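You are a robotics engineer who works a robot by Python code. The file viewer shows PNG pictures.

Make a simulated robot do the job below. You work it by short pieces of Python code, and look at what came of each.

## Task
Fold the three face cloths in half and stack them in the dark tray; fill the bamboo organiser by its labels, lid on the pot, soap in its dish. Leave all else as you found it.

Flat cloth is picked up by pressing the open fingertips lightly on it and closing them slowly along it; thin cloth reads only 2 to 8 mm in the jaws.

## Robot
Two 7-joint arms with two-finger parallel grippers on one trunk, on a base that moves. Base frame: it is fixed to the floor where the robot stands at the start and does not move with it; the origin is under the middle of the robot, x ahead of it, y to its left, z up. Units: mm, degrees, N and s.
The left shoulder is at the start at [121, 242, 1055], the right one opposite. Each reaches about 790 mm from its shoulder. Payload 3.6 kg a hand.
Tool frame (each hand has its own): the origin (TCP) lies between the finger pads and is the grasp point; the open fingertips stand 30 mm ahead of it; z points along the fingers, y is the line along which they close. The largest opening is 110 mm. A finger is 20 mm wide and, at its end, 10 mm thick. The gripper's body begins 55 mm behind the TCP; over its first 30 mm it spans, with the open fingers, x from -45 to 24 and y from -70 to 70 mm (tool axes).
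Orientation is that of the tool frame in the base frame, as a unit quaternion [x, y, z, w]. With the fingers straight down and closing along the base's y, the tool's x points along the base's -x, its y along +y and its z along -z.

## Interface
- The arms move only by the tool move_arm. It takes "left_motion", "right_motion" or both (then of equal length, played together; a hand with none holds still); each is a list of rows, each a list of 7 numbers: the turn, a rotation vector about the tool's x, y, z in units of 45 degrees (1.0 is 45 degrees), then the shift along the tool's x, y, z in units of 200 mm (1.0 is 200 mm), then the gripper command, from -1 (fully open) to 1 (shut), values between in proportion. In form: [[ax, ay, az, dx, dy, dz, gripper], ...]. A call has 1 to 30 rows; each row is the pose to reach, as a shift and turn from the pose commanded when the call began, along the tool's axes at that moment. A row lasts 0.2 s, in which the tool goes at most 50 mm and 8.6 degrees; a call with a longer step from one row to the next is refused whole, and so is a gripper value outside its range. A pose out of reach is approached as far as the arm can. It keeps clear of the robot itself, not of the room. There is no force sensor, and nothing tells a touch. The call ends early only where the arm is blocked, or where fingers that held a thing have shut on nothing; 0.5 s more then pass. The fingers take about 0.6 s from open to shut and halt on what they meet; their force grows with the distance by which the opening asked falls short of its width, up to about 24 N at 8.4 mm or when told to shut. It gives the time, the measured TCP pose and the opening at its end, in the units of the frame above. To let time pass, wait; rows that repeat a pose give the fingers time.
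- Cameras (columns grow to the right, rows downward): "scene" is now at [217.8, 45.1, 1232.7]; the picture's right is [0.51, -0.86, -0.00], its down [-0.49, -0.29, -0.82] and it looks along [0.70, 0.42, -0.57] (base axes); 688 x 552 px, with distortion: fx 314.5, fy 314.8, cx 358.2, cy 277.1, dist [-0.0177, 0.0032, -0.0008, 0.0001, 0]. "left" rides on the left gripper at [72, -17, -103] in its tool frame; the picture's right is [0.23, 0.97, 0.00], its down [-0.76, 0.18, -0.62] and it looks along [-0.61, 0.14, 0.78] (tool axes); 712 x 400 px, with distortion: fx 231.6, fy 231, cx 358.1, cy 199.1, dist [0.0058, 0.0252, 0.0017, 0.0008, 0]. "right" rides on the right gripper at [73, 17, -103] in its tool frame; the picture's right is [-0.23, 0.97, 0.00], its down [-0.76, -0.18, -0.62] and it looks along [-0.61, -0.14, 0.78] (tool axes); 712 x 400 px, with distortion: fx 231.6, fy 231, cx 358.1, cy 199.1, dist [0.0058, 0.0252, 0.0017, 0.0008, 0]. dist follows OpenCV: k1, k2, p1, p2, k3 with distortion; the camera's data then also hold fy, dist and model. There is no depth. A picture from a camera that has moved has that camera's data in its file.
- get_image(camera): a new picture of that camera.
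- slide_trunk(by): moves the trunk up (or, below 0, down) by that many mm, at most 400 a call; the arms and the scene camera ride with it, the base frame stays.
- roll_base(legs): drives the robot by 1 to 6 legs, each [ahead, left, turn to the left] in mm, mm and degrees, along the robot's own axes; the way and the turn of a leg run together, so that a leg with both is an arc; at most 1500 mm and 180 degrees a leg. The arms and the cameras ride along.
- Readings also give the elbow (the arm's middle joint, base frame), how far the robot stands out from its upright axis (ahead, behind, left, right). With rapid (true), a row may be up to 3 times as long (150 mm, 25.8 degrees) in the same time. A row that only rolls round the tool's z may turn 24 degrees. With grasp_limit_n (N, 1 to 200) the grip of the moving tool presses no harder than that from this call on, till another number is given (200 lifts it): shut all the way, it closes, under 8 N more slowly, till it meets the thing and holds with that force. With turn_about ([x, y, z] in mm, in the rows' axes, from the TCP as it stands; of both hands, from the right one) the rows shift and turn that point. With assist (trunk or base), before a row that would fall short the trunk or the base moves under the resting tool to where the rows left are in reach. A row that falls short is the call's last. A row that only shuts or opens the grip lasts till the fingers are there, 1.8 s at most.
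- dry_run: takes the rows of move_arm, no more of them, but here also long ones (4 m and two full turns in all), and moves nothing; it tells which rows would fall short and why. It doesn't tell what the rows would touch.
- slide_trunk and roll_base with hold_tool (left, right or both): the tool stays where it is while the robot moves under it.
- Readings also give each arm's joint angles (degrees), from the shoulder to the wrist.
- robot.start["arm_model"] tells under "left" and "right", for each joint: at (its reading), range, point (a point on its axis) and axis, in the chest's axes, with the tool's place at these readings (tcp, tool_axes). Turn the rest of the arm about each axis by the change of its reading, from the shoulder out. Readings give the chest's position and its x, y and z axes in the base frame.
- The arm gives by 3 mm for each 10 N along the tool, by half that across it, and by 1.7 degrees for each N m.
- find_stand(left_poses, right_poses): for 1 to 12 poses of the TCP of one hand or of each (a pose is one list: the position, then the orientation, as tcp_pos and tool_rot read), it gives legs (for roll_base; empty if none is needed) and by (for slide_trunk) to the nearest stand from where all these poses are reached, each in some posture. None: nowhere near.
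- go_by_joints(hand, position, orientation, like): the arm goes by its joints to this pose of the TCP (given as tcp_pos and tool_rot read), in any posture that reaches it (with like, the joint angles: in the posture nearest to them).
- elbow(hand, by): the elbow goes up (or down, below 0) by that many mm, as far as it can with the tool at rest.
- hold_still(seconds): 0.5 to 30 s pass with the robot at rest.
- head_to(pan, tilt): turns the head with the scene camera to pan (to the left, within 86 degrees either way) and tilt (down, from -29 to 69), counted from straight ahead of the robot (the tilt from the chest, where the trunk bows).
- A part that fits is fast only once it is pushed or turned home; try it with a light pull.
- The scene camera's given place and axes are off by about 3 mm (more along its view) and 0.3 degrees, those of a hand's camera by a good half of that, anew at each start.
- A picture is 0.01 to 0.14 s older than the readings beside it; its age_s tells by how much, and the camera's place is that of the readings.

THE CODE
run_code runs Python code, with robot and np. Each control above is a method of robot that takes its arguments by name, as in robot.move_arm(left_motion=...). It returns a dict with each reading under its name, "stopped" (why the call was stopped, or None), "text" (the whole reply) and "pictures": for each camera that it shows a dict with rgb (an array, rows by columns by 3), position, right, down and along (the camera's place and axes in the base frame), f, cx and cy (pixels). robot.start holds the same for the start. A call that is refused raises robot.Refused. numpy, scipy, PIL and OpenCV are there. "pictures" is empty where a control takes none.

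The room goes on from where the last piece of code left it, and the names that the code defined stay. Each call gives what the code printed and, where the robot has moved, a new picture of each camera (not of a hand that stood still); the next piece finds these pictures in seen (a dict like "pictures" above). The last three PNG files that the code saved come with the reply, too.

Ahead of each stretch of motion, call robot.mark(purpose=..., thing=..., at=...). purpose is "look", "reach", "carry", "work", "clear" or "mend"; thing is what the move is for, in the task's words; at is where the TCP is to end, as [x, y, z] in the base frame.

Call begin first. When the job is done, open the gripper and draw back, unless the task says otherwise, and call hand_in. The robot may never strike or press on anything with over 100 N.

Request:
begin()

```text
The code runs in /workdir/runs/start0.
clock: 0.0
left_tcp_pos: [331.5, 474.3, 1057.4]
left_tool_rot: [-0.001, 1.0, 0.003, 0.001]
left_grip_width: 110.0
left_joint angles: [41.1, 142.1, -26.1, 117.0, 163.0, -92.9, 26.0]
left_elbow: [46.0, 443.1, 1281.9]
right_tcp_pos: [411.1, 24.2, 991.0]
right_tool_rot: [0.002, 1.0, 0.0, 0.004]
right_grip_width: 110.0
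right_joint angles: [130.9, 9.6, -91.6, 105.5, -99.4, 104.3, -117.8]
right_elbow: [406.1, -264.9, 1183.1]
trunk travel left (down, up): [-173.0, 590.0]
robot x, y, heading: [-0.8, -1.8, 0.1]
stands out: [480.0, 270.0, 540.0, 320.0]
chest position: [102.7, 0.2, 1066.1]
chest axes: [[0.9588, -0.0001, -0.284], [0.0, 1.0, -0.0002], [0.284, 0.0002, 0.9588]]
head pan, tilt: [30.6, 35.1]
at 0 s; pictures: scene, right, left
```

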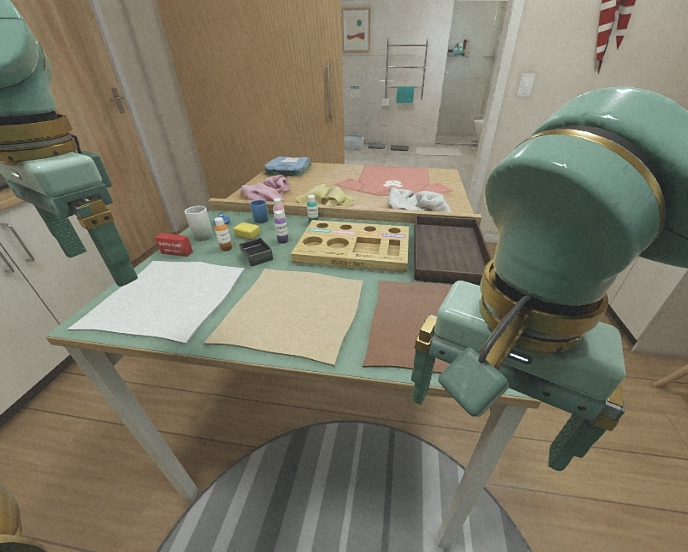

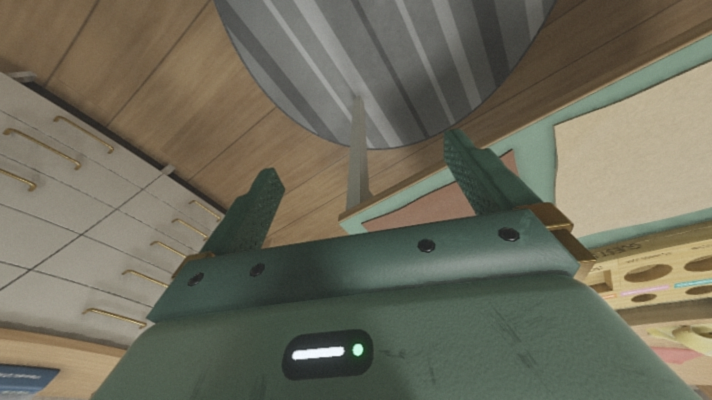

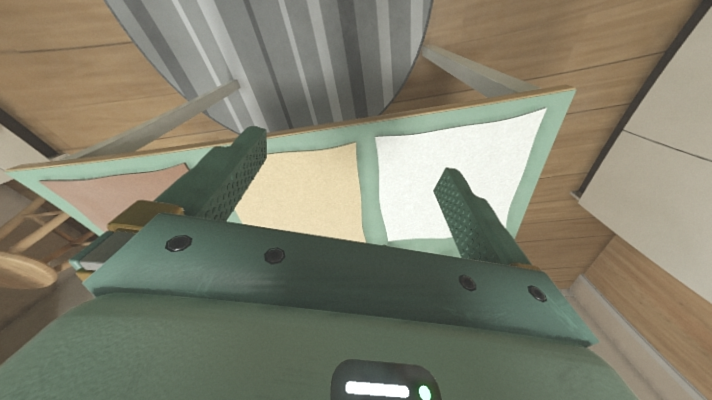

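```python
import numpy as np, cv2, pickle
from PIL import Image
S=robot.start
for k,v in S.items():
    if k not in('pictures',): print(k, v)
for c,p in S['pictures'].items():
    print(c,{k:(v if k!='rgb' else v.shape) for k,v in p.items()})
im=S['pictures']['scene']['rgb']
Image.fromarray(im[140:330,140:520]).resize((1520,760),Image.LANCZOS).save('a.png')
```

```text
stopped None
text clock: 0.0
left_tcp_pos: [331.5, 474.3, 1057.4]
left_tool_rot: [-0.001, 1.0, 0.003, 0.001]
left_grip_width: 110.0
left_joint angles: [41.1, 142.1, -26.1, 117.0, 163.0, -92.9, 26.0]
left_elbow: [46.0, 443.1, 1281.9]
right_tcp_pos: [411.1, 24.2, 991.0]
right_tool_rot: [0.002, 1.0, 0.0, 0.004]
right_grip_width: 110.0
right_joint angles: [130.9, 9.6, -91.6, 105.5, -99.4, 104.3, -117.8]
right_elbow: [406.1, -264.9, 1183.1]
trunk travel left (down, up): [-173.0, 590.0]
robot x, y, heading: [-0.8, -1.8, 0.1]
stands out: [480.0, 270.0, 540.0, 320.0]
chest position: [102.7, 0.2, 1066.1]
chest axes: [[0.9588, -0.0001, -0.284], [0.0, 1.0, -0.0002], [0.284, 0.0002, 0.9588]]
head pan, tilt: [30.6, 35.1]
clock 0.0
left_tcp_pos [331.5, 474.3, 1057.4]
left_tool_rot [-0.001, 1.0, 0.003, 0.001]
left_grip_width 110.0
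left_joint angles [41.1, 142.1, -26.1, 117.0, 163.0, -92.9, 26.0]
left_elbow [46.0, 443.1, 1281.9]
right_tcp_pos [411.1, 24.2, 991.0]
right_tool_rot [0.002, 1.0, 0.0, 0.004]
right_grip_width 110.0
right_joint angles [130.9, 9.6, -91.6, 105.5, -99.4, 104.3, -117.8]
right_elbow [406.1, -264.9, 1183.1]
trunk travel left (down, up) [-173.0, 590.0]
robot x, y, heading [-0.8, -1.8, 0.1]
stands out [480.0, 270.0, 540.0, 320.0]
chest position [102.7, 0.2, 1066.1]
chest axes [[0.9588, -0.0001, -0.284], [0.0, 1.0, -0.0002], [0.284, 0.0002, 0.9588]]
head pan, tilt [30.6, 35.1]
arm_model {'left': {'at': [41.11, 142.14, -26.14, 116.96, 162.98, -92.88, 26.0], 'range': [[-66.0, 170.0], [-23.0, 147.0], [-147.0, 147.0], [2.0, 144.0], [-164.0, 164.0], [-164.0, 164.0], [-172.0, 172.0]], 'point': [[21.1, 173.5, -5.9], [21.1, 241.5, -5.9], [-27.5, 298.9, 49.8], [-116.0, 443.1, 191.0], [-26.4, 466.6, 218.5], [168.8, 472.8, 233.3], [184.5, 473.1, 180.5]], 'axis': [[0.0001, -1.0, -0.0002], [0.7531, -0.0001, 0.6579], [0.5195, -0.6136, -0.5947], [0.0307, 0.7089, -0.7046], [-0.9966, -0.0318, -0.0754], [-0.5047, -0.7814, 0.367], [-0.2855, -0.0056, 0.9584]], 'slides': [False, False, False, False, False, False, False], 'tcp': [223.0, 473.9, 51.2], 'tool_axes': [[-0.9584, -0.0009, -0.2855], [-0.0025, 1.0, 0.0051], [0.2855, 0.0056, -0.9584]]}, 'right': {'at': [130.88, 9.64, -91.6, 105.55, -99.39, 104.25, -117.8], 'range': [[-66.0, 170.0], [-23.0, 147.0], [-147.0, 147.0], [2.0, 144.0], [-164.0, 164.0], [-164.0, 164.0], [-172.0, 172.0]], 'point': [[21.2, -173.9, -5.9], [21.2, -241.9, -5.9], [90.9, -257.6, 54.5], [257.9, -265.4, 198.1], [274.4, -170.8, 208.8], [262.5, 23.9, 191.7], [278.7, 23.9, 139.1]], 'axis': [[0.0001, -1.0, -0.0002], [0.6548, 0.0002, -0.7558], [0.7451, -0.1675, 0.6456], [-0.6511, 0.0273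, 0.7585], [-0.0603, 0.9943, -0.0875], [-0.5846, 0.4057, -0.7026], [0.2932, -0.0004, -0.9561]], 'slides': [False, False, False, False, False, False, False], 'tcp': [318.2, 23.8, 10.0], 'tool_axes': [[-0.9561, 0.0027, -0.2932], [0.0027, 1.0, 0.0004], [0.2932, -0.0004, -0.9561]]}}
scene {'position': array([ 217.8,   45.1, 1232.7]), 'right': array([ 5.093e-01, -8.606e-01, -1.000e-04]), 'down': array([-0.4948, -0.2927, -0.8182]), 'along': array([ 0.7041,  0.4167, -0.5749]), 'f': 314.5, 'cx': 358.2, 'cy': 277.1, 'fy': 314.8, 'dist': array([-0.0177,  0.0032, -0.0008,  0.0001,  0.    ]), 'model': 'radial', 'age_s': 0.033, 'rgb': (552, 688, 3)}
right {'position': array([ 337.5,   41.4, 1093.5]), 'right': array([2.294e-01, 9.733e-01, 7.000e-04]), 'down': array([ 0.7549, -0.1784,  0.631 ]), 'along': array([ 0.6144, -0.1442, -0.7757]), 'f': 231.6, 'cx': 358.1, 'cy': 199.1, 'fy': 231.0, 'dist': array([0.0058, 0.0252, 0.0017, 0.0008, 0.    ]), 'model': 'radial', 'age_s': 0.023, 'rgb': (400, 712, 3)}
left {'position': array([ 259.2,  456.1, 1161.2]), 'right': array([-0.2287,  0.9735,  0.0041]), 'down': array([0.76  , 0.1759, 0.6256]), 'along': array([ 0.6082,  0.1462, -0.7801]), 'f': 231.6, 'cx': 358.1, 'cy': 199.1, 'fy': 231.0, 'dist': array([0.0058, 0.0252, 0.0017, 0.0008, 0.    ]), 'model': 'radial', 'age_s': 0.036, 'rgb': (400, 712, 3)}
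at 0 s; pictures: a.png
```

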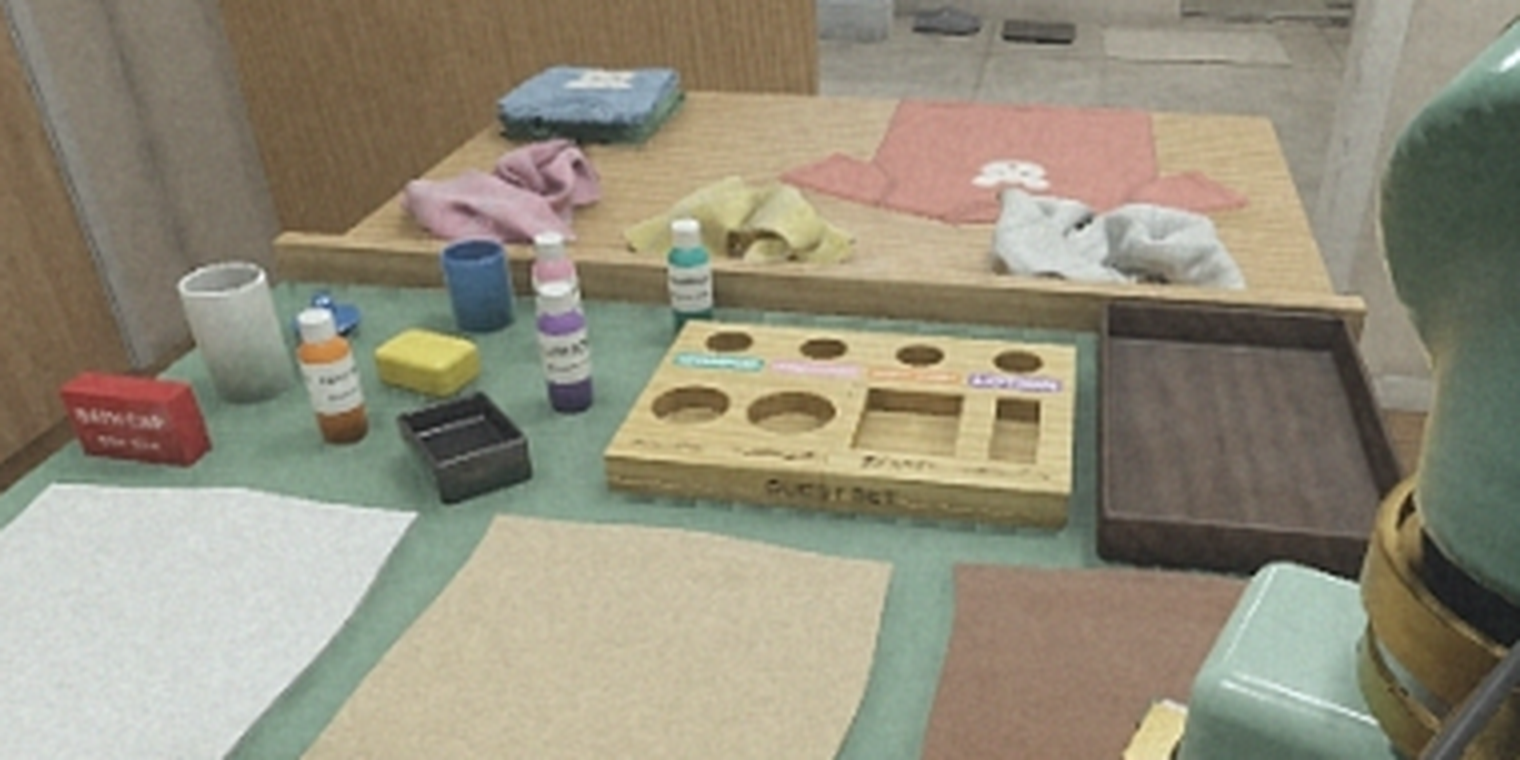

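```python
from scipy.spatial.transform import Rotation as R
def Kd(p):
    return np.array([[p['f'],0,p['cx']],[0,p.get('fy',p['f']),p['cy']],[0,0,1.]]), np.array(p.get('dist',np.zeros(5)),float)
def Rc(p):
    M=np.stack([p['right'],p['down'],p['along']],1).astype(float)
    u,s,vt=np.linalg.svd(M); return u@vt
def ray(p,uv):
    K,d=Kd(p); n=cv2.undistortPoints(np.array([[uv]],float),K,d)[0,0]
    v=Rc(p)@np.array([n[0],n[1],1.]); return np.array(p['position'],float), v/np.linalg.norm(v)
def onz(p,uv,z):
    o,v=ray(p,uv); return o+v*(z-o[2])/v[2]
def proj(p,X):
    K,d=Kd(p); X=np.atleast_2d(np.array(X,float)); Xc=(X-p['position'])@Rc(p)
    uv,_=cv2.projectPoints(Xc.reshape(-1,1,3),np.zeros(3),np.zeros(3),K,d); return uv.reshape(-1,2).squeeze()
def tri(*obs):
    A=np.zeros((3,3));b=np.zeros(3);rs=[]
    for p,uv in obs:
        o,v=ray(p,uv);M=np.eye(3)-np.outer(v,v);A+=M;b+=M@o;rs.append((o,M))
    X=np.linalg.solve(A,b); return X.round(1),[round(float(np.linalg.norm(M@(X-o))),1) for o,M in rs]
def crop(p,box,s,name,grid=0):
    x0,y0,x1,y1=box; im=p['rgb'] if isinstance(p,dict) else p
    c=cv2.resize(np.ascontiguousarray(im[y0:y1,x0:x1]),None,fx=s,fy=s,interpolation=cv2.INTER_CUBIC)
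    if grid:
        for x in range((x0//grid+1)*grid,x1,grid):
            X=int((x-x0+.5)*s); cv2.line(c,(X,0),(X,8),(255,0,0),1); cv2.putText(c,str(x),(X-12,20),0,.4,(255,0,0),1)
        for y in range((y0//grid+1)*grid,y1,grid):
            Y=int((y-y0+.5)*s); cv2.line(c,(0,Y),(8,Y),(255,0,0),1); cv2.putText(c,str(y),(10,Y+4),0,.4,(255,0,0),1)
    Image.fromarray(c).save(name); return c
np.set_printoptions(precision=2,suppress=True,linewidth=150)
P0=S['pictures']; s,l,r=P0['scene'],P0['left'],P0['right']
print(tri((s,(68,328)),(l,(547,108))))
print(tri((s,(187,343)),(l,(376,136))))
print(tri((s,(47,339)),(l,(577,88))))
print(tri((s,(334,364)),(r,(554,125))))
print(tri((s,(204,343)),(l,(356,142))))
print(tri((s,(363,366)),(r,(514,149)),(l,(186,163))))
print(tri((s,(540,402)),(r,(338,215))))
crop(s,(30,180,370,400),4,'a.png',20)
crop(s,(280,180,620,440),4,'b.png',20)
```

```text
(array([305.9, 757.5, 802.1]), [0.6, 0.6])
(array([403.3, 521.6, 802. ]), [0.5, 0.5])
(array([275.1, 798.3, 777.7]), [0.1, 0.1])
(array([521.7, 276.2, 773.8]), [1.4, 1.4])
(array([418.9, 491.8, 804.8]), [1.2, 1.2])
(array([525.6, 214.3, 804.4]), [3.8, 3.4, 0.5])
(array([563.1, -42.2, 841.2]), [2.2, 2.2])
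at 0 s; pictures: a.png, b.png
```

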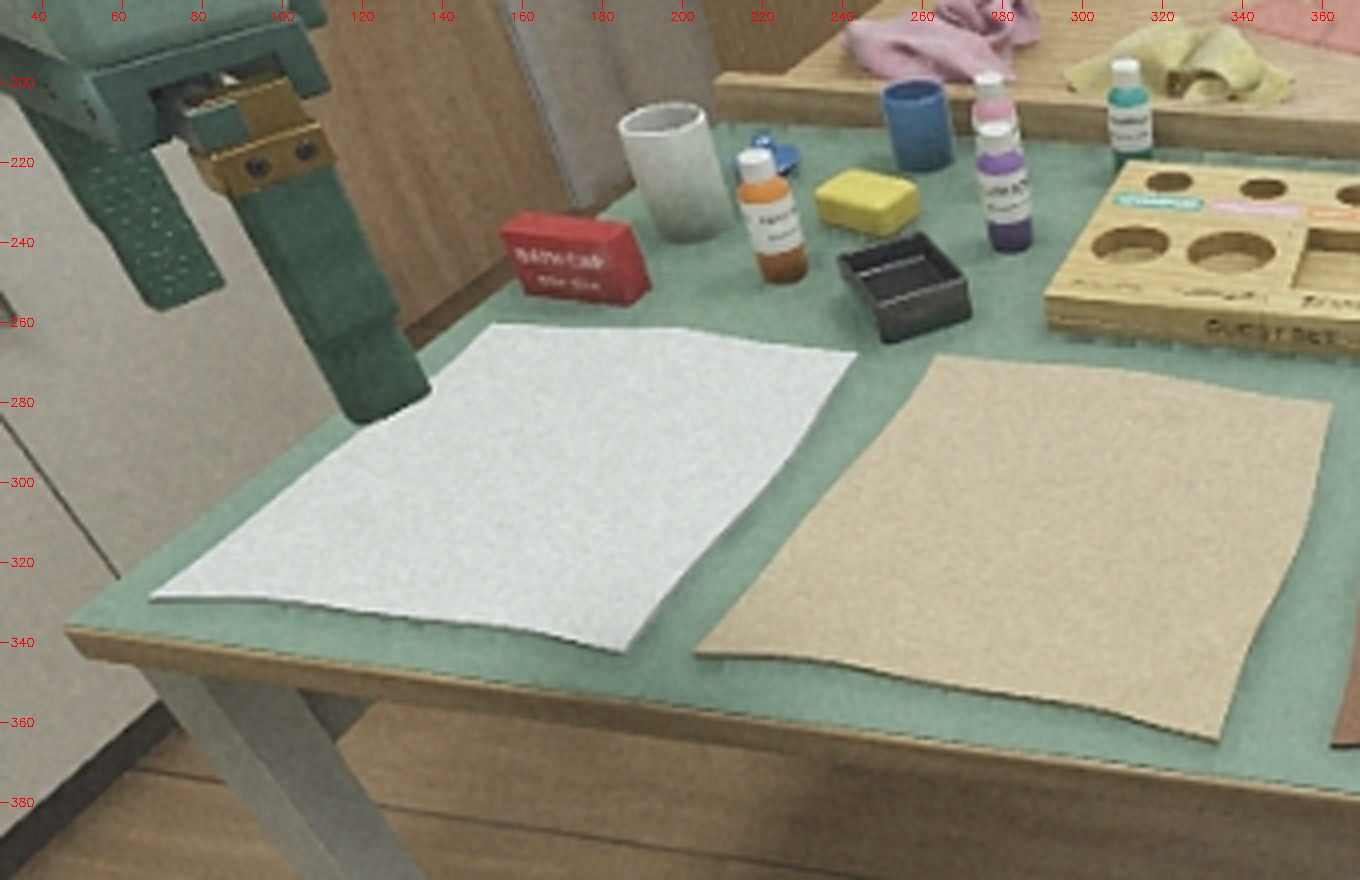

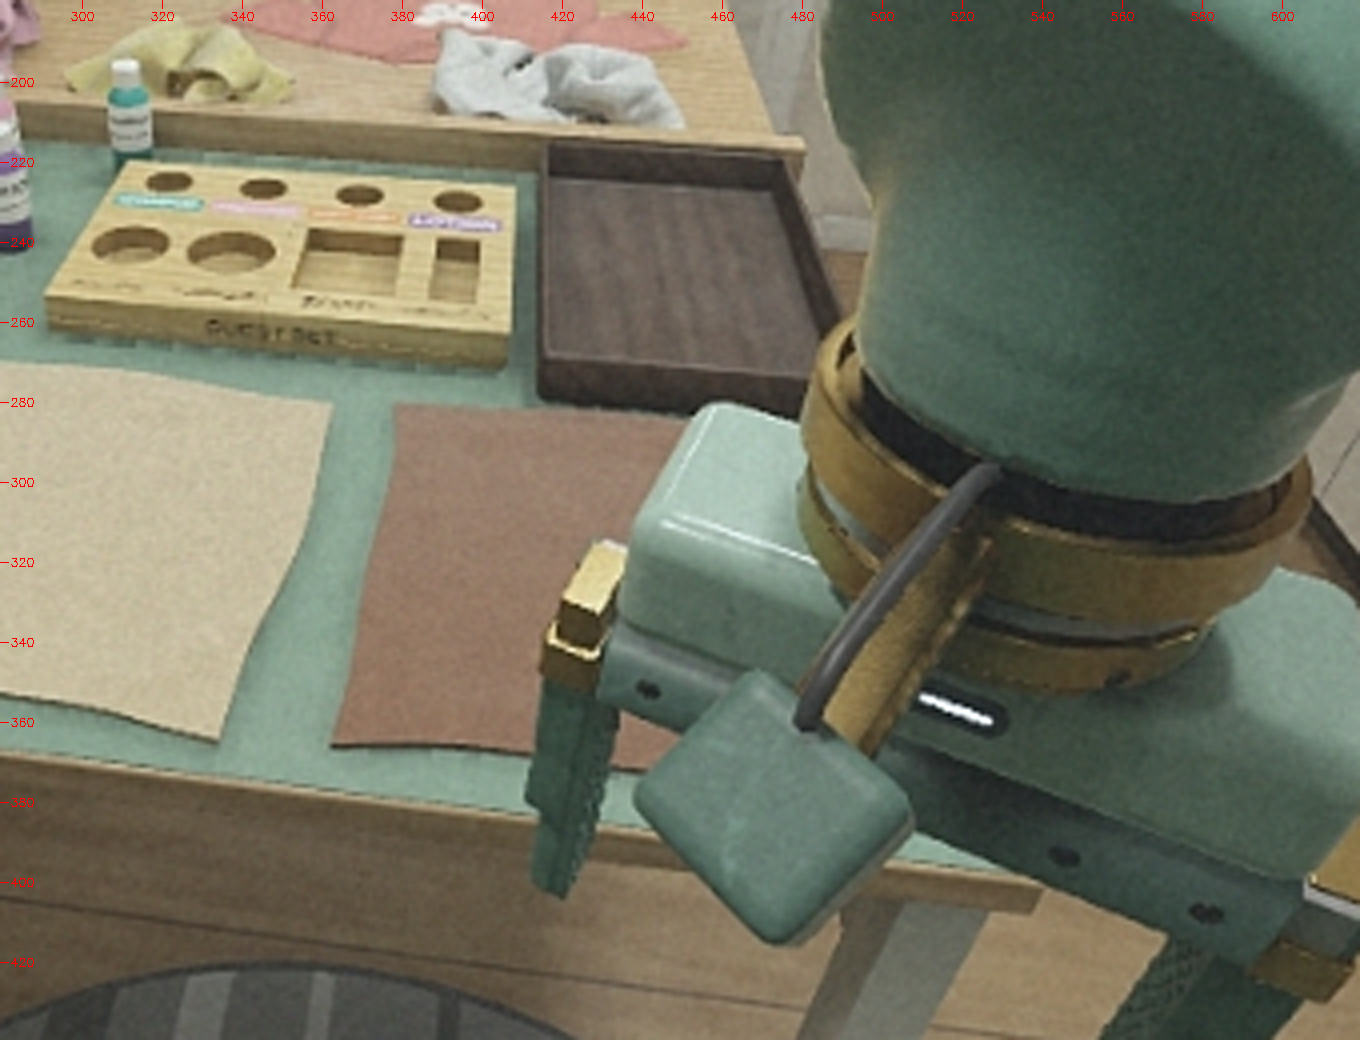

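```python
for uv in [(47,336),(540,401),(209,210),(478,223),(68,329),(187,342),(244,268),(153,261),(204,343),(334,364),(362,281),(264,268),(363,366),(379,281),(292,262),(406,271),(414,280)]:
    print(uv,onz(s,uv,800))
def topview(p,z,o,ex,ey,xr,yr,sc=1.5,name=None,grid=50):
    # image: up = ex (ahead), left = ey
    W=int((yr[1]-yr[0])*sc);H=int((xr[1]-xr[0])*sc)
    yy,xx=np.meshgrid(yr[1]-(np.arange(W)+.5)/sc,xr[1]-(np.arange(H)+.5)/sc)
    X=np.array(o)[None,None,:2]+xx[...,None]*np.array(ex)[:2]+yy[...,None]*np.array(ey)[:2]
    X=np.concatenate([X,np.full((H,W,1),z)],2)
    Xc=(X-p['position'])@Rc(p); K,d=Kd(p)
    zc=np.maximum(Xc[...,2],1e-3)
    x=Xc[...,0]/zc;y=Xc[...,1]/zc;r2=x*x+y*y
    k=1+d[0]*r2+d[1]*r2*r2+d[4]*r2**3
    u=K[0,0]*(x*k+2*d[2]*x*y+d[3]*(r2+2*x*x))+K[0,2]; v=K[1,1]*(y*k+d[2]*(r2+2*y*y)+2*d[3]*x*y)+K[1,2]
    u[(Xc[...,2]<1)|(r2>6)]=-10
    im=cv2.remap(p['rgb'],u.astype(np.float32),v.astype(np.float32),cv2.INTER_CUBIC)
    if grid:
        for x in range(int(np.ceil(xr[0]/grid))*grid,int(xr[1])+1,grid):
            Y=int((xr[1]-x)*sc); 
            for y in range(int(np.ceil(yr[0]/grid))*grid,int(yr[1])+1,grid):
                Xp=int((yr[1]-y)*sc); cv2.drawMarker(im,(Xp,Y),(255,0,0),cv2.MARKER_CROSS,7,1)
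            cv2.putText(im,str(x),(2,Y+4),0,.4,(255,255,0),1)
        for y in range(int(np.ceil(yr[0]/grid))*grid,int(yr[1])+1,grid):
            cv2.putText(im,str(y),(int((yr[1]-y)*sc)-12,12),0,.4,(255,255,0),1)
    if name: Image.fromarray(im).save(name)
    return im
topview(s,800,[0,0],[1,0],[0,1],(100,1300),(-200,1200),.9,'a.png',100);
```

```text
(47, 336) [275.65 770.76 800.  ]
(540, 401) [604.49 -51.67 800.  ]
(209, 210) [ 831.63 1007.51  800.  ]
(478, 223) [1198.5   183.12  800.  ]
(68, 329) [305.57 757.7  800.  ]
(187, 342) [405.09 525.74 800.  ]
(244, 268) [636.2  624.72 800.  ]
(153, 261) [538.27 854.74 800.  ]
(204, 343) [419.8  496.35 800.  ]
(334, 364) [502.92 262.25 800.  ]
(362, 281) [738.58 342.95 800.  ]
(264, 268) [661.78 581.51 800.  ]
(363, 366) [524.64 217.2  800.  ]
(379, 281) [758.93 308.53 800.  ]
(292, 262) [719.11 539.54 800.  ]
(406, 271) [830.1  270.76 800.  ]
(414, 280) [804.61 239.18 800.  ]
at 0 s; pictures: a.png
```

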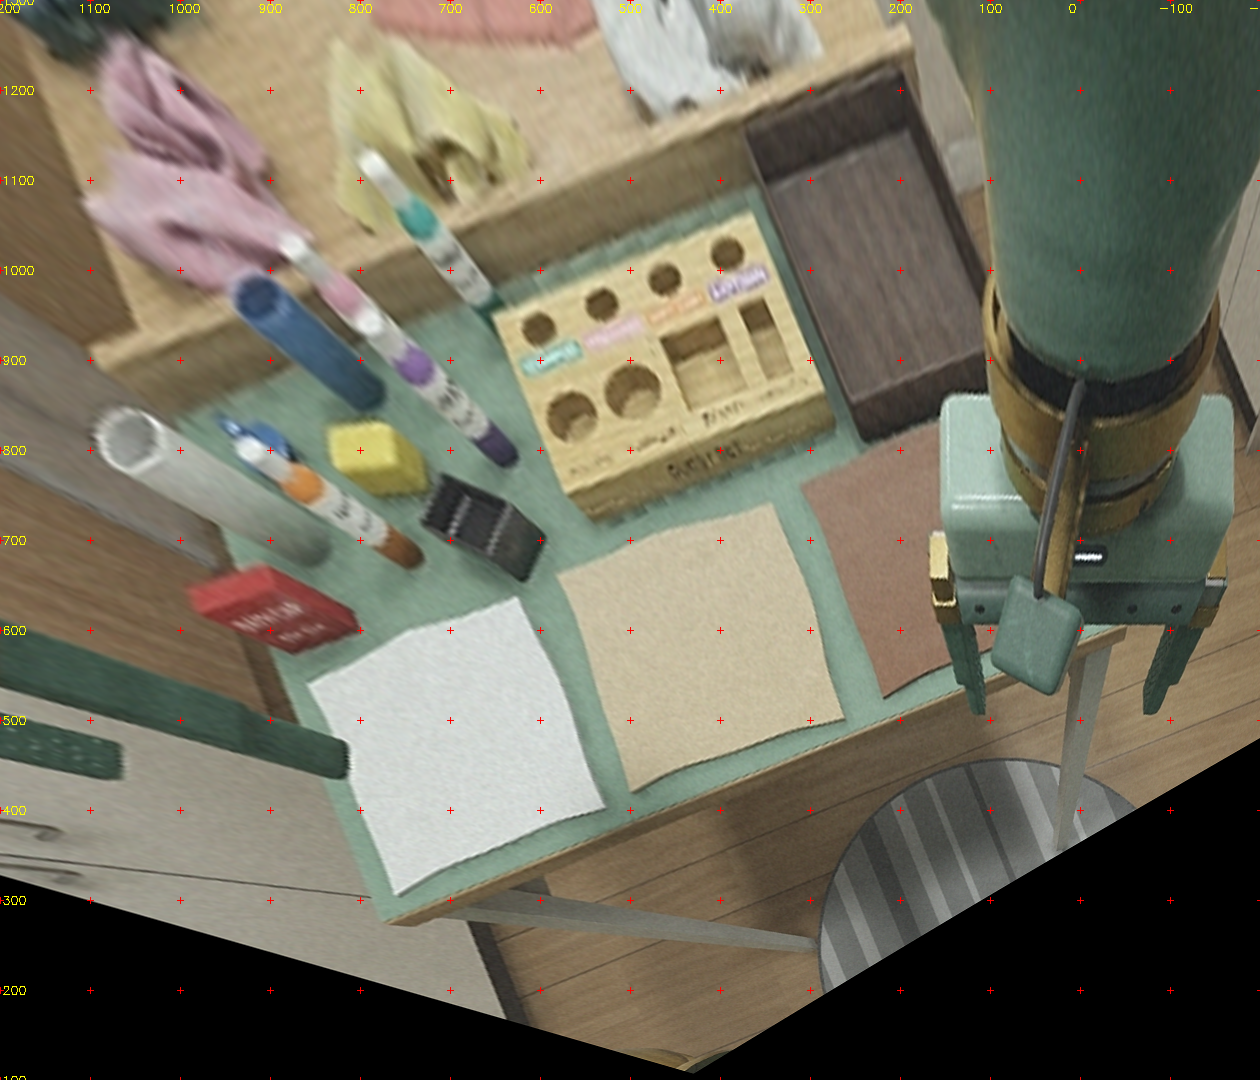

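```python
TH=np.radians(21.8); EX=np.array([np.cos(TH),np.sin(TH),0]); EY=np.array([-np.sin(TH),np.cos(TH),0]); EZ=np.array([0,0,1.]); O=np.array([440,360,0.])
RT=np.stack([EX,EY,EZ],1)
def T2B(p): return O+RT@np.array(p,float)
def B2T(p): return RT.T@(np.array(p,float)-O)
def tool(yaw=0,pitch=0,roll=0):
    # in table frame: fingers down, closing along y; yaw about z; pitch>0 : fingers point ahead (about closing axis); roll>0: fingers point to left
    M0=np.diag([-1.,1,-1])
    return R.from_matrix(RT@R.from_euler('z',yaw,degrees=True).as_matrix()@R.from_euler('y',-pitch,degrees=True).as_matrix()@R.from_euler('x',roll,degrees=True).as_matrix()@M0)
def pose(p,r): return [float(v) for v in T2B(p)]+[float(v) for v in r.as_quat()]
for nm,L,Rr in [('far r',None,[pose([537,-335,840],tool())]),('far r low',None,[pose([537,-335,700],tool())]),('far r low2',None,[pose([537,-335,500],tool())]),
   ('both',[pose([347,-335,840],tool())],[pose([537,-335,840],tool())]),('both2',[pose([537,-335,840],tool())],[pose([347,-335,840],tool())])]:
    kw={}
    if L: kw['left_poses']=L
    if Rr: kw['right_poses']=Rr
    try:
        o=robot.find_stand(**kw); print(nm,o)
    except Exception as e: print(nm,'ERR',e)
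topview(s,800,O,EX,EY,(-100,800),(-600,600),1.1,'a.png',50);
print([m for m in dir(robot) if not m.startswith('_')])
```

```text
far r {'stopped': None, 'text': 'legs: [[375.0, 150.0, 0.0], [0.0, 0.0, 60.0]]\nby: 100.0', 'legs': [[375.0, 150.0, 0.0], [0.0, 0.0, 60.0]], 'by': 100.0, 'pictures': {}}
far r low {'stopped': None, 'text': 'legs: [[300.0, 0.0, 0.0], [0.0, 0.0, 60.0]]\nby: -100.0', 'legs': [[300.0, 0.0, 0.0], [0.0, 0.0, 60.0]], 'by': -100.0, 'pictures': {}}
far r low2 {'stopped': None, 'text': 'legs: [[750.0, -300.0, 0.0], [0.0, 0.0, 90.0]]\nby: -100.0', 'legs': [[750.0, -300.0, 0.0], [0.0, 0.0, 90.0]], 'by': -100.0, 'pictures': {}}
both {'stopped': None, 'text': 'legs: [[900.0, -150.0, 0.0], [0.0, 0.0, 60.0]]\nby: 100.0', 'legs': [[900.0, -150.0, 0.0], [0.0, 0.0, 60.0]], 'by': 100.0, 'pictures': {}}
both2 {'stopped': None, 'text': 'legs: [[900.0, -150.0, 0.0], [0.0, 0.0, 60.0]]\nby: 100.0', 'legs': [[900.0, -150.0, 0.0], [0.0, 0.0, 60.0]], 'by': 100.0, 'pictures': {}}
['Refused', 'start']
at 0 s; pictures: scene, a.png
```

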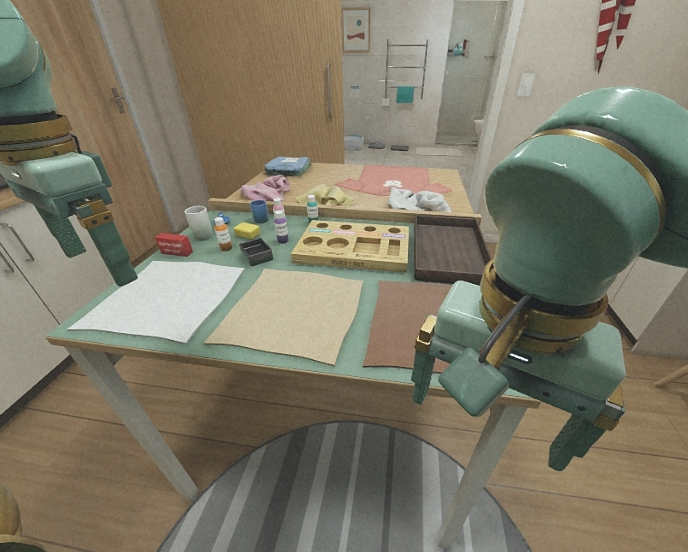

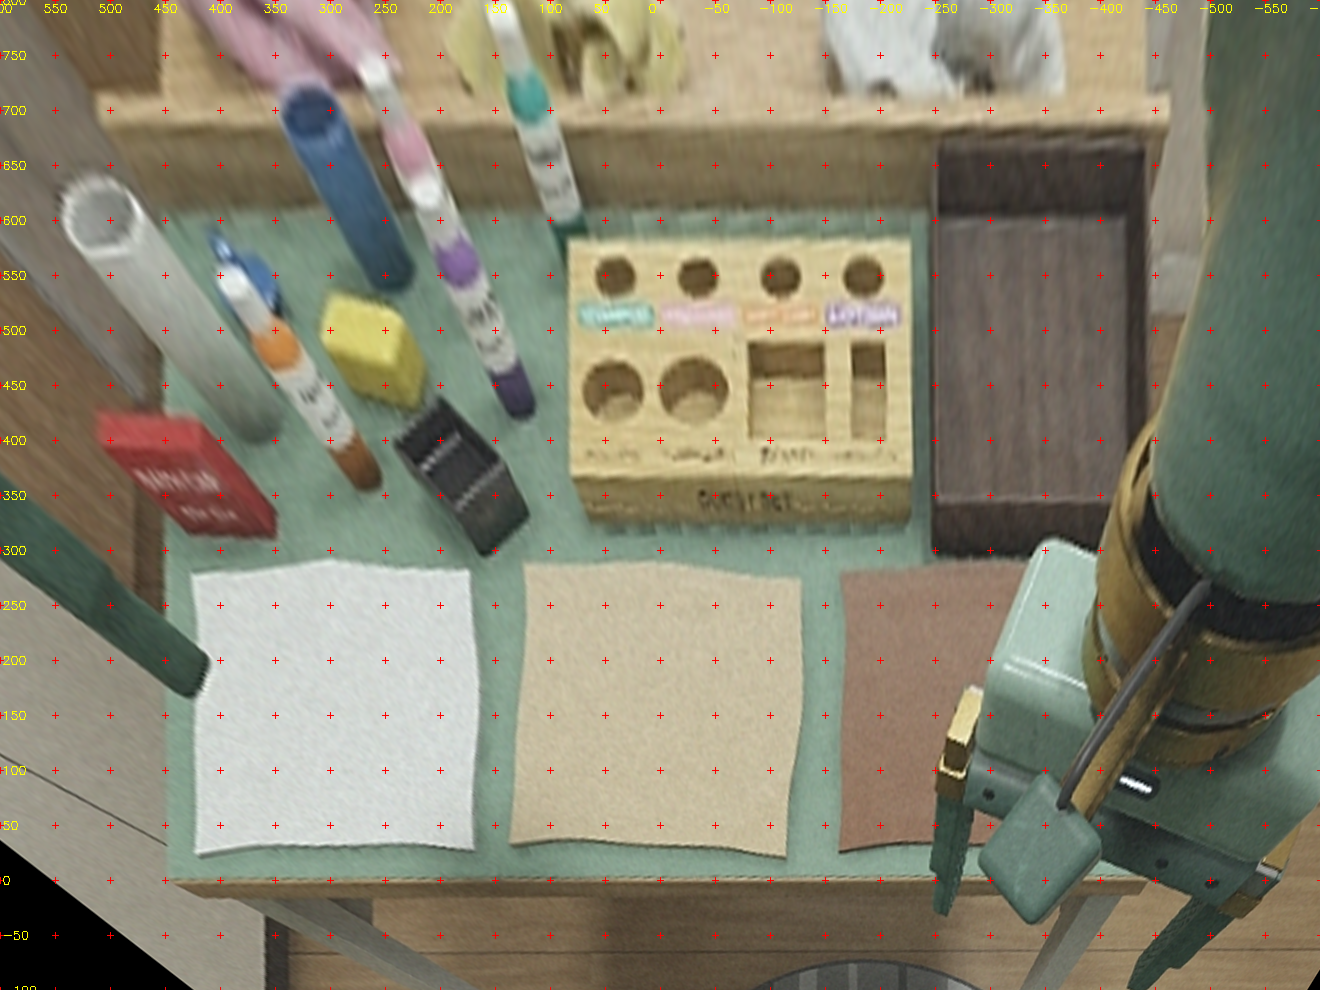

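```python
ims=[topview(p,0,O,EX,EY,(-1000,1400),(-1600,1400),.22,None,500) for p in (s,r,l)]
for im in ims:
    def px(x,y): return (int((1400-y)*.22),int((1400-x)*.22))
    cv2.rectangle(im,px(0,450),px(620,-450),(0,255,0),1)
    b=B2T([0,0,0]); cv2.circle(im,px(b[0],b[1]),int(270*.22),(0,255,255),1)
Image.fromarray(np.concatenate([np.concatenate(ims[:2],1),np.concatenate([ims[2],ims[2]*0],1)],0)).save('a.png')
print(B2T(onz(s,(193,501),0)),B2T(onz(s,(443,549),0)),B2T(onz(r,(358,96),0)),B2T(onz(l,(236,84),0)),B2T(onz(l,(424,48),0)))
```

```text
[ 12.06 412.32   0.  ] [  12.88 -421.51    0.  ] [  27.7  -426.79    0.  ] [  36.71 -427.42    0.  ] [ 24.43 416.91   0.  ]
at 0 s; pictures: a.png
```

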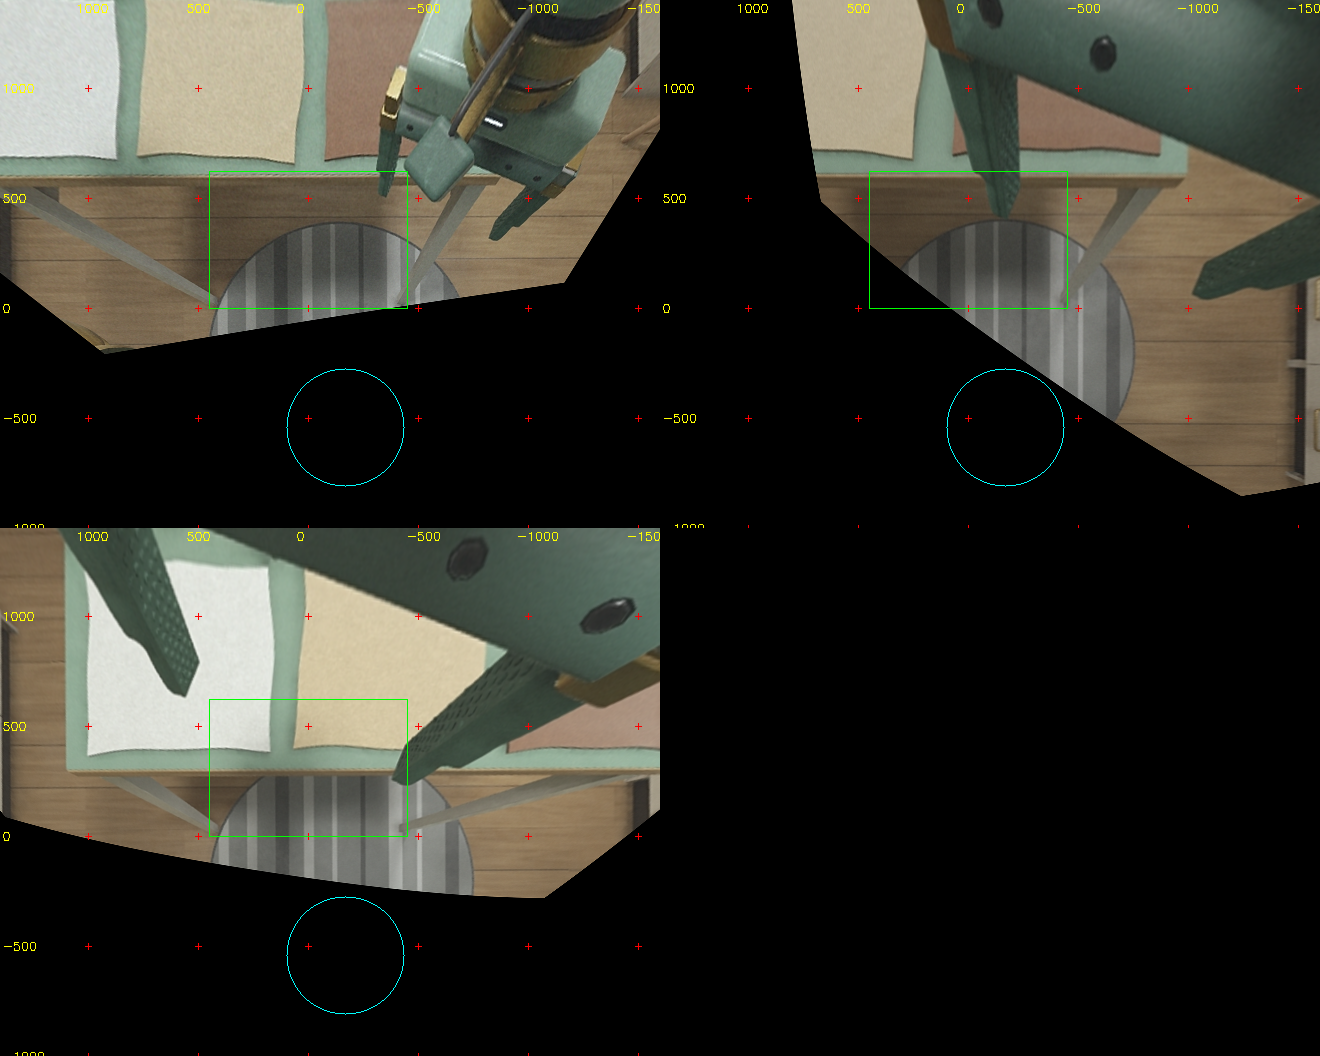

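```python
robot.mark(purpose='look',thing='the table edge and my base',at=S['right_tcp_pos'])
o=robot.head_to(pan=15,tilt=69); print(o['text'])
```

```text
clock: 1.4
left_tcp_pos: [331.2, 474.0, 1057.4]
left_tool_rot: [-0.001, 1.0, 0.003, 0.0]
left_grip_width: 110.0
left_joint angles: [41.1, 142.2, -26.1, 117.0, 163.0, -92.9, 26.0]
left_elbow: [44.9, 442.9, 1282.1]
right_tcp_pos: [410.8, 23.9, 990.9]
right_tool_rot: [0.002, 1.0, -0.001, 0.004]
right_grip_width: 110.0
right_joint angles: [130.9, 9.7, -91.6, 105.6, -99.4, 104.3, -117.8]
right_elbow: [406.1, -264.9, 1183.1]
trunk travel left (down, up): [-173.0, 590.0]
robot x, y, heading: [-0.8, -1.8, 0.1]
stands out: [480.0, 270.0, 540.0, 320.0]
chest position: [102.7, 0.2, 1066.1]
chest axes: [[0.9588, -0.0001, -0.284], [0.0, 1.0, -0.0002], [0.284, 0.0002, 0.9588]]
head pan, tilt: [14.9, 68.8]
at 1 s; pictures: scene
```

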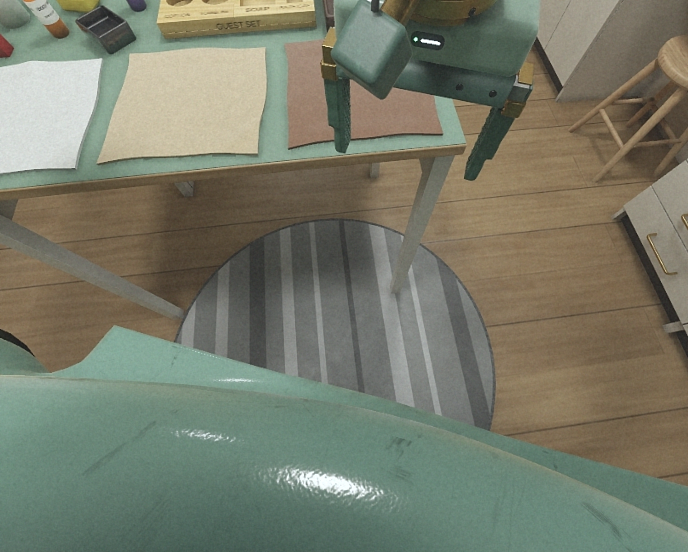

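```python
s2=seen['scene']; print({k:v for k,v in s2.items() if k!='rgb'})
for uv in [(180,343),(300,375),(400,402),(490,430),(115,326)]:
    print(uv,onz(s2,uv,0),onz(s2,uv,1000),onz(s2,uv,1100))
for uv in [(571,131),(597,180),(560,99),(617,218),(397,293),(374,177),(186,195)]:
    print(uv,B2T(onz(s2,uv,0)))
topview(s2,800,O,EX,EY,(-100,500),(-600,600),1.1,'a.png',50);
```

```text
{'position': array([ 196. ,   14.6, 1189.1]), 'right': array([ 0.26, -0.97,  0.  ]), 'down': array([-0.9 , -0.24, -0.36]), 'along': array([ 0.35,  0.09, -0.93]), 'f': 314.5, 'cx': 358.2, 'cy': 277.1, 'fy': 314.8, 'dist': array([-0.02,  0.  , -0.  ,  0.  ,  0.  ]), 'model': 'radial', 'age_s': 0.052}
(180, 343) [209.62 714.03   0.  ] [ 198.17  125.83 1000.  ] [ 197.02   67.01 1100.  ]
(300, 375) [218.37 239.06   0.  ] [ 199.56   50.3  1000.  ] [ 197.68   31.42 1100.  ]
(400, 402) [ 222.47 -130.84    0.  ] [ 200.21   -8.53 1000.  ] [ 197.98    3.7  1100.  ]
(490, 430) [ 213.14 -449.22    0.  ] [ 198.73  -59.16 1000.  ] [ 197.28  -20.15 1100.  ]
(115, 326) [202.55 988.23   0.  ] [ 197.04  169.43 1000.  ] [ 196.49   87.55 1100.  ]
(571, 131) [  750.29 -1434.79     0.  ]
(597, 180) [  448.57 -1446.5      0.  ]
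(560, 99) [  969.66 -1458.48     0.  ]
(617, 218) [  241.87 -1454.52     0.  ]
(397, 293) [  16.08 -430.28    0.  ]
(374, 177) [ 585.75 -417.19    0.  ]
(186, 195) [591.15 442.91   0.  ]
at 1 s; pictures: a.png
```

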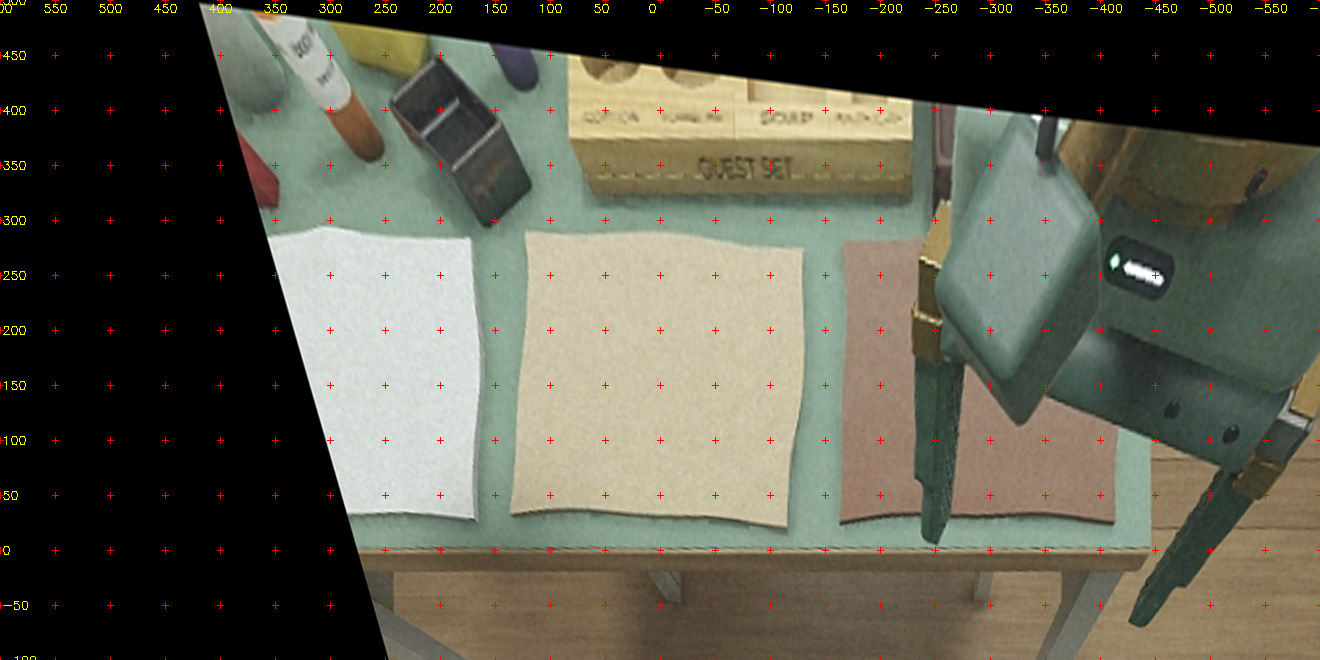

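```python
from scipy.optimize import least_squares
AM=S['arm_model']
def fk(h,q,full=False):
    m=AM[h]; Rm=np.eye(3); t=np.zeros(3); pts=[]
    for i in range(7):
        a=np.array(m['axis'][i]);a=a/np.linalg.norm(a);p=np.array(m['point'][i])
        pts.append(Rm@p+t)
        Ri=R.from_rotvec(a*np.radians(q[i]-m['at'][i])).as_matrix()
        t=Rm@(p-Ri@p)+t; Rm=Rm@Ri
    P=Rm@np.array(m['tcp'])+t; M=Rm@np.array(m['tool_axes']).T
    return (P,M,np.array(pts)) if full else (P,M)
CP=np.array(S['chest position']); CA=np.array(S['chest axes']).T
for h in('left','right'):
    P,M=fk(h,S[h+'_joint angles']); print(CP+CA@P,S[h+'_tcp_pos'],R.from_matrix(CA@M).as_quat())
def rt(yaw=0,pitch=0,roll=0):
    return R.from_euler('z',yaw,degrees=True).as_matrix()@R.from_euler('y',-pitch,degrees=True).as_matrix()@R.from_euler('x',roll,degrees=True).as_matrix()@np.diag([-1.,1,-1])
def ik(h,P,M,q0,cp=None,ca=None,w=0.02):
    cp=CP if cp is None else cp; ca=CA if ca is None else ca
    Pc=ca.T@(np.array(P)-cp); Mc=ca.T@M
    rg=np.array(AM[h]['range']); lo,hi=rg[:,0]+2,rg[:,1]-2; q0=np.clip(q0,lo+.01,hi-.01)
    def f(q):
        p,m=fk(h,q); return np.r_[p-Pc,R.from_matrix(m@Mc.T).as_rotvec()*200,(q-q0)*w]
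    r=least_squares(f,q0,bounds=(lo,hi),max_nfev=60)
    e=f(r.x); pts=fk(h,r.x,True)[2]
    return r.x,np.linalg.norm(e[:6]),cp+ca@pts[3]
rng=np.random.default_rng(0)
def iks(h,P,M,n=14,**kw):
    rg=np.array(AM[h]['range']); out=[]
    for i in range(n):
        q,e,el=ik(h,P,M,rng.uniform(rg[:,0],rg[:,1]),**kw)
        if e<1: out.append((q,el,np.min(np.minimum(q-rg[:,0],rg[:,1]-q))))
    return out
import time; t0=time.time()
for h,P,M in[('left',[430,100,830],rt(-90)),('right',[430,-100,830],rt(90))]:
    print(h,'near',ik(h,P,M,np.array(S[h+'_joint angles'])))
    for q,el,mg in sorted(iks(h,P,M,24),key=lambda a:-a[2]): print('  ',q.round(),el.round(),round(mg))
print(time.time()-t0)
```

```text
[ 331.09  473.72 1051.58] [331.5, 474.3, 1057.4] [0. 1. 0. 0.]
[410.69  24.08 985.44] [411.1, 24.2, 991.0] [ 0.  1. -0.  0.]
left near (array([-64.  , 145.  ,  73.07, 124.57, 115.27, -87.39,  24.03]), np.float64(14.143338817463107), array([ 390.54,  397.73, 1090.95]))
   [  98.   33.  -87.  122.  119. -112.   36.] [ 396.  387. 1014.] 22
   [  89.   32.  -78.  122.  122. -125.   41.] [389. 383. 974.] 22
   [  78.   29.  -67.  122. -162.  142.  120.] [379. 370. 931.] 2
   [  71.   26.  -58.  122.  141. -162.   65.] [367. 354. 896.] 2
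   [ 150.    7. -145.  122.  -70.   40.  156.] [ 365.  263. 1250.] 2
right near (array([ 150.28,    5.65, -145.  ,  130.54,  -96.86,   33.86, -170.  ]), np.float64(35.630059369936596), array([ 363.16, -255.78, 1253.26]))
   [ 102.   33.  -92.  122.  118. -107.   33.] [ 398. -387. 1032.] 22
   [ 120.   30. -112.  122. -112.   85.  155.] [ 400. -373. 1111.] 17
   [ 139.   19. -132.  122.  120.  -58.   12.] [ 387. -323. 1200.] 15
   [  78.   29.  -67.  122. -162.  142.  120.] [ 379. -370.  931.] 2
2.0352365970611572
at 1 s; pictures: none, as the robot has not moved
```

```python
qm=np.array([110,32,-100,120,119,-105,33.])
tg={}
for h,P,M in[('right',[430,-100,945],rt(90)),('left',[430,100,945],rt(-90))]:
    q,e,el=ik(h,P,M,qm); tg[h]=q; print(h,q.round(),e,el)
    q0=np.array(S[h+'_joint angles'])
    for t in np.linspace(0,1,7):
        p,m,pts=fk(h,q0+(q-q0)*t,True); print('   ',(CP+CA@p).round(),(CA@m)[:,2],(CP+CA@pts[3]).round())
def rel(base,p,M):
    Rz=R.from_euler('z',base[2],degrees=True).as_matrix()
    return Rz.T@(np.array(p,float)-[base[0],base[1],0]),Rz.T@M
for base in[(450,-740,90),(250,-740,75),(100,-730,60)]:
    print(base)
    for h,x,sg in[('left',350,1),('right',550,-1)]:
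        q=qm
        for y,z,tl in[(-270,960,0),(-330,900,15),(-390,840,30)]:
            M=R.from_euler('x',tl,degrees=True).as_matrix()@rt(90-90*sg)
            p,m=rel(base,[x,y,z],M); q,e,el=ik(h,p,m,q); print('  ',h,p.round(),q.round(),round(e,1),el.round())
```

```text
right [ 123.   33.  -92.  120.  140. -108.   32.] 0.0037670031902640277 [ 387.83 -386.18 1133.89]
    [411.  24. 985.] [ 0.01 -0.   -1.  ] [ 406. -265. 1183.]
    [ 337.   89. 1020.] [-0.41  0.45 -0.79] [ 407. -286. 1176.]
    [ 337.  143. 1107.] [-0.44  0.84 -0.3 ] [ 406. -307. 1168.]
    [ 428.  151. 1150.] [ 0.01  1.   -0.04] [ 404. -327. 1160.]
    [ 515.  100. 1092.] [ 0.45  0.84 -0.31] [ 400. -347. 1151.]
    [508.   5. 992.] [ 0.41  0.44 -0.8 ] [ 395. -367. 1143.]
    [ 430. -100.  945.] [ 0. -0. -1.] [ 388. -386. 1134.]
left [ 123.   33.  -92.  120.  140. -108.   32.] 0.0037586450164599065 [ 387.72  386.3  1133.74]
    [ 331.  474. 1052.] [ 0.  0. -1.] [  46.  444. 1282.]
    [339. 464. 990.] [ 0.05 -0.25 -0.97] [  41.  511. 1194.]
    [373. 413. 942.] [ 0.02 -0.44 -0.9 ] [  83.  548. 1109.]
    [411. 332. 922.] [-0.06 -0.51 -0.86] [ 163.  552. 1052.]
    [435. 241. 925.] [-0.15 -0.45 -0.88] [ 257.  524. 1039.]
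    [438. 159. 936.] [-0.15 -0.27 -0.95] [ 339.  466. 1071.]
    [430. 100. 945.] [ 0. -0. -1.] [ 388.  386. 1134.]
(450, -740, 90)
   left [470. 100. 960.] [ 123.   31.  -92.  111.  142. -111.   26.] 0.0 [ 391.  378. 1135.]
   left [410. 100. 900.] [ 118.   33.  -94.  136.  117. -107.   47.] 0.0 [ 394.  387. 1107.]
   left [350. 100. 840.] [ 125.   11. -116.  142.   99. -101.   76.] 38.6 [ 421.  275. 1141.]
   right [ 470. -100.  960.] [ 123.   31.  -92.  111.  142. -111.   26.] 0.0 [ 392. -378. 1136.]
   right [ 410. -100.  900.] [ 118.   33.  -94.  136.  117. -107.   47.] 0.0 [ 394. -386. 1107.]
   right [ 350. -100.  840.] [ 111.   16. -106.  142.  106. -122.   80.] 38.6 [ 429. -301. 1070.]
(250, -740, 75)
   left [480.  25. 960.] [ 125.   17.  -94.  100.  142. -107.   41.] 0.0 [ 413.  307. 1149.]
   left [422.  10. 900.] [ 124.   12.  -99.  119.  121. -102.   64.] 0.0 [ 420.  276. 1142.]
   left [364.  -6. 840.] [ 125.   -6. -110.  128.  108. -105.   94.] 0.0 [ 415.  179. 1143.]
   right [ 532. -168.  960.] [ 118.   38.  -88.  101.  142. -120.   -0.] 0.0 [ 380. -411. 1108.]
   right [ 474. -184.  900.] [ 106.   52.  -84.  129.  114. -106.    6.] 0.0 [ 336. -470. 1058.]
   right [ 416. -199.  840.] [ 94.  61. -88. 142.  86. -94.   6.] 33.9 [ 294. -501. 1018.]
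(100, -730, 60)
   left [523.  13. 960.] [ 125.   13.  -96.   88.  142. -108.   48.] 0.0 [ 418.  283. 1148.]
   left [471. -17. 900.] [ 125.    5. -102.  103.  125. -102.   68.] 0.0 [ 421.  241. 1146.]
   left [419. -47. 840.] [ 126.  -12. -112.  107.  116. -103.   90.] 0.0 [ 408.  150. 1143.]
   right [ 623. -160.  960.] [ 112.   25.  -82.   73.  137. -128.  -26.] 0.0 [ 414. -350. 1089.]
   right [ 571. -190.  900.] [  98.   45.  -73.  106.  114. -108.  -27.] 0.0 [ 360. -442. 1026.]
   right [ 519. -220.  840.] [ 81.  63. -70. 127.  85. -81. -33.] 0.0 [ 276. -507.  991.]
at 1 s; pictures: none, as the robot has not moved
```

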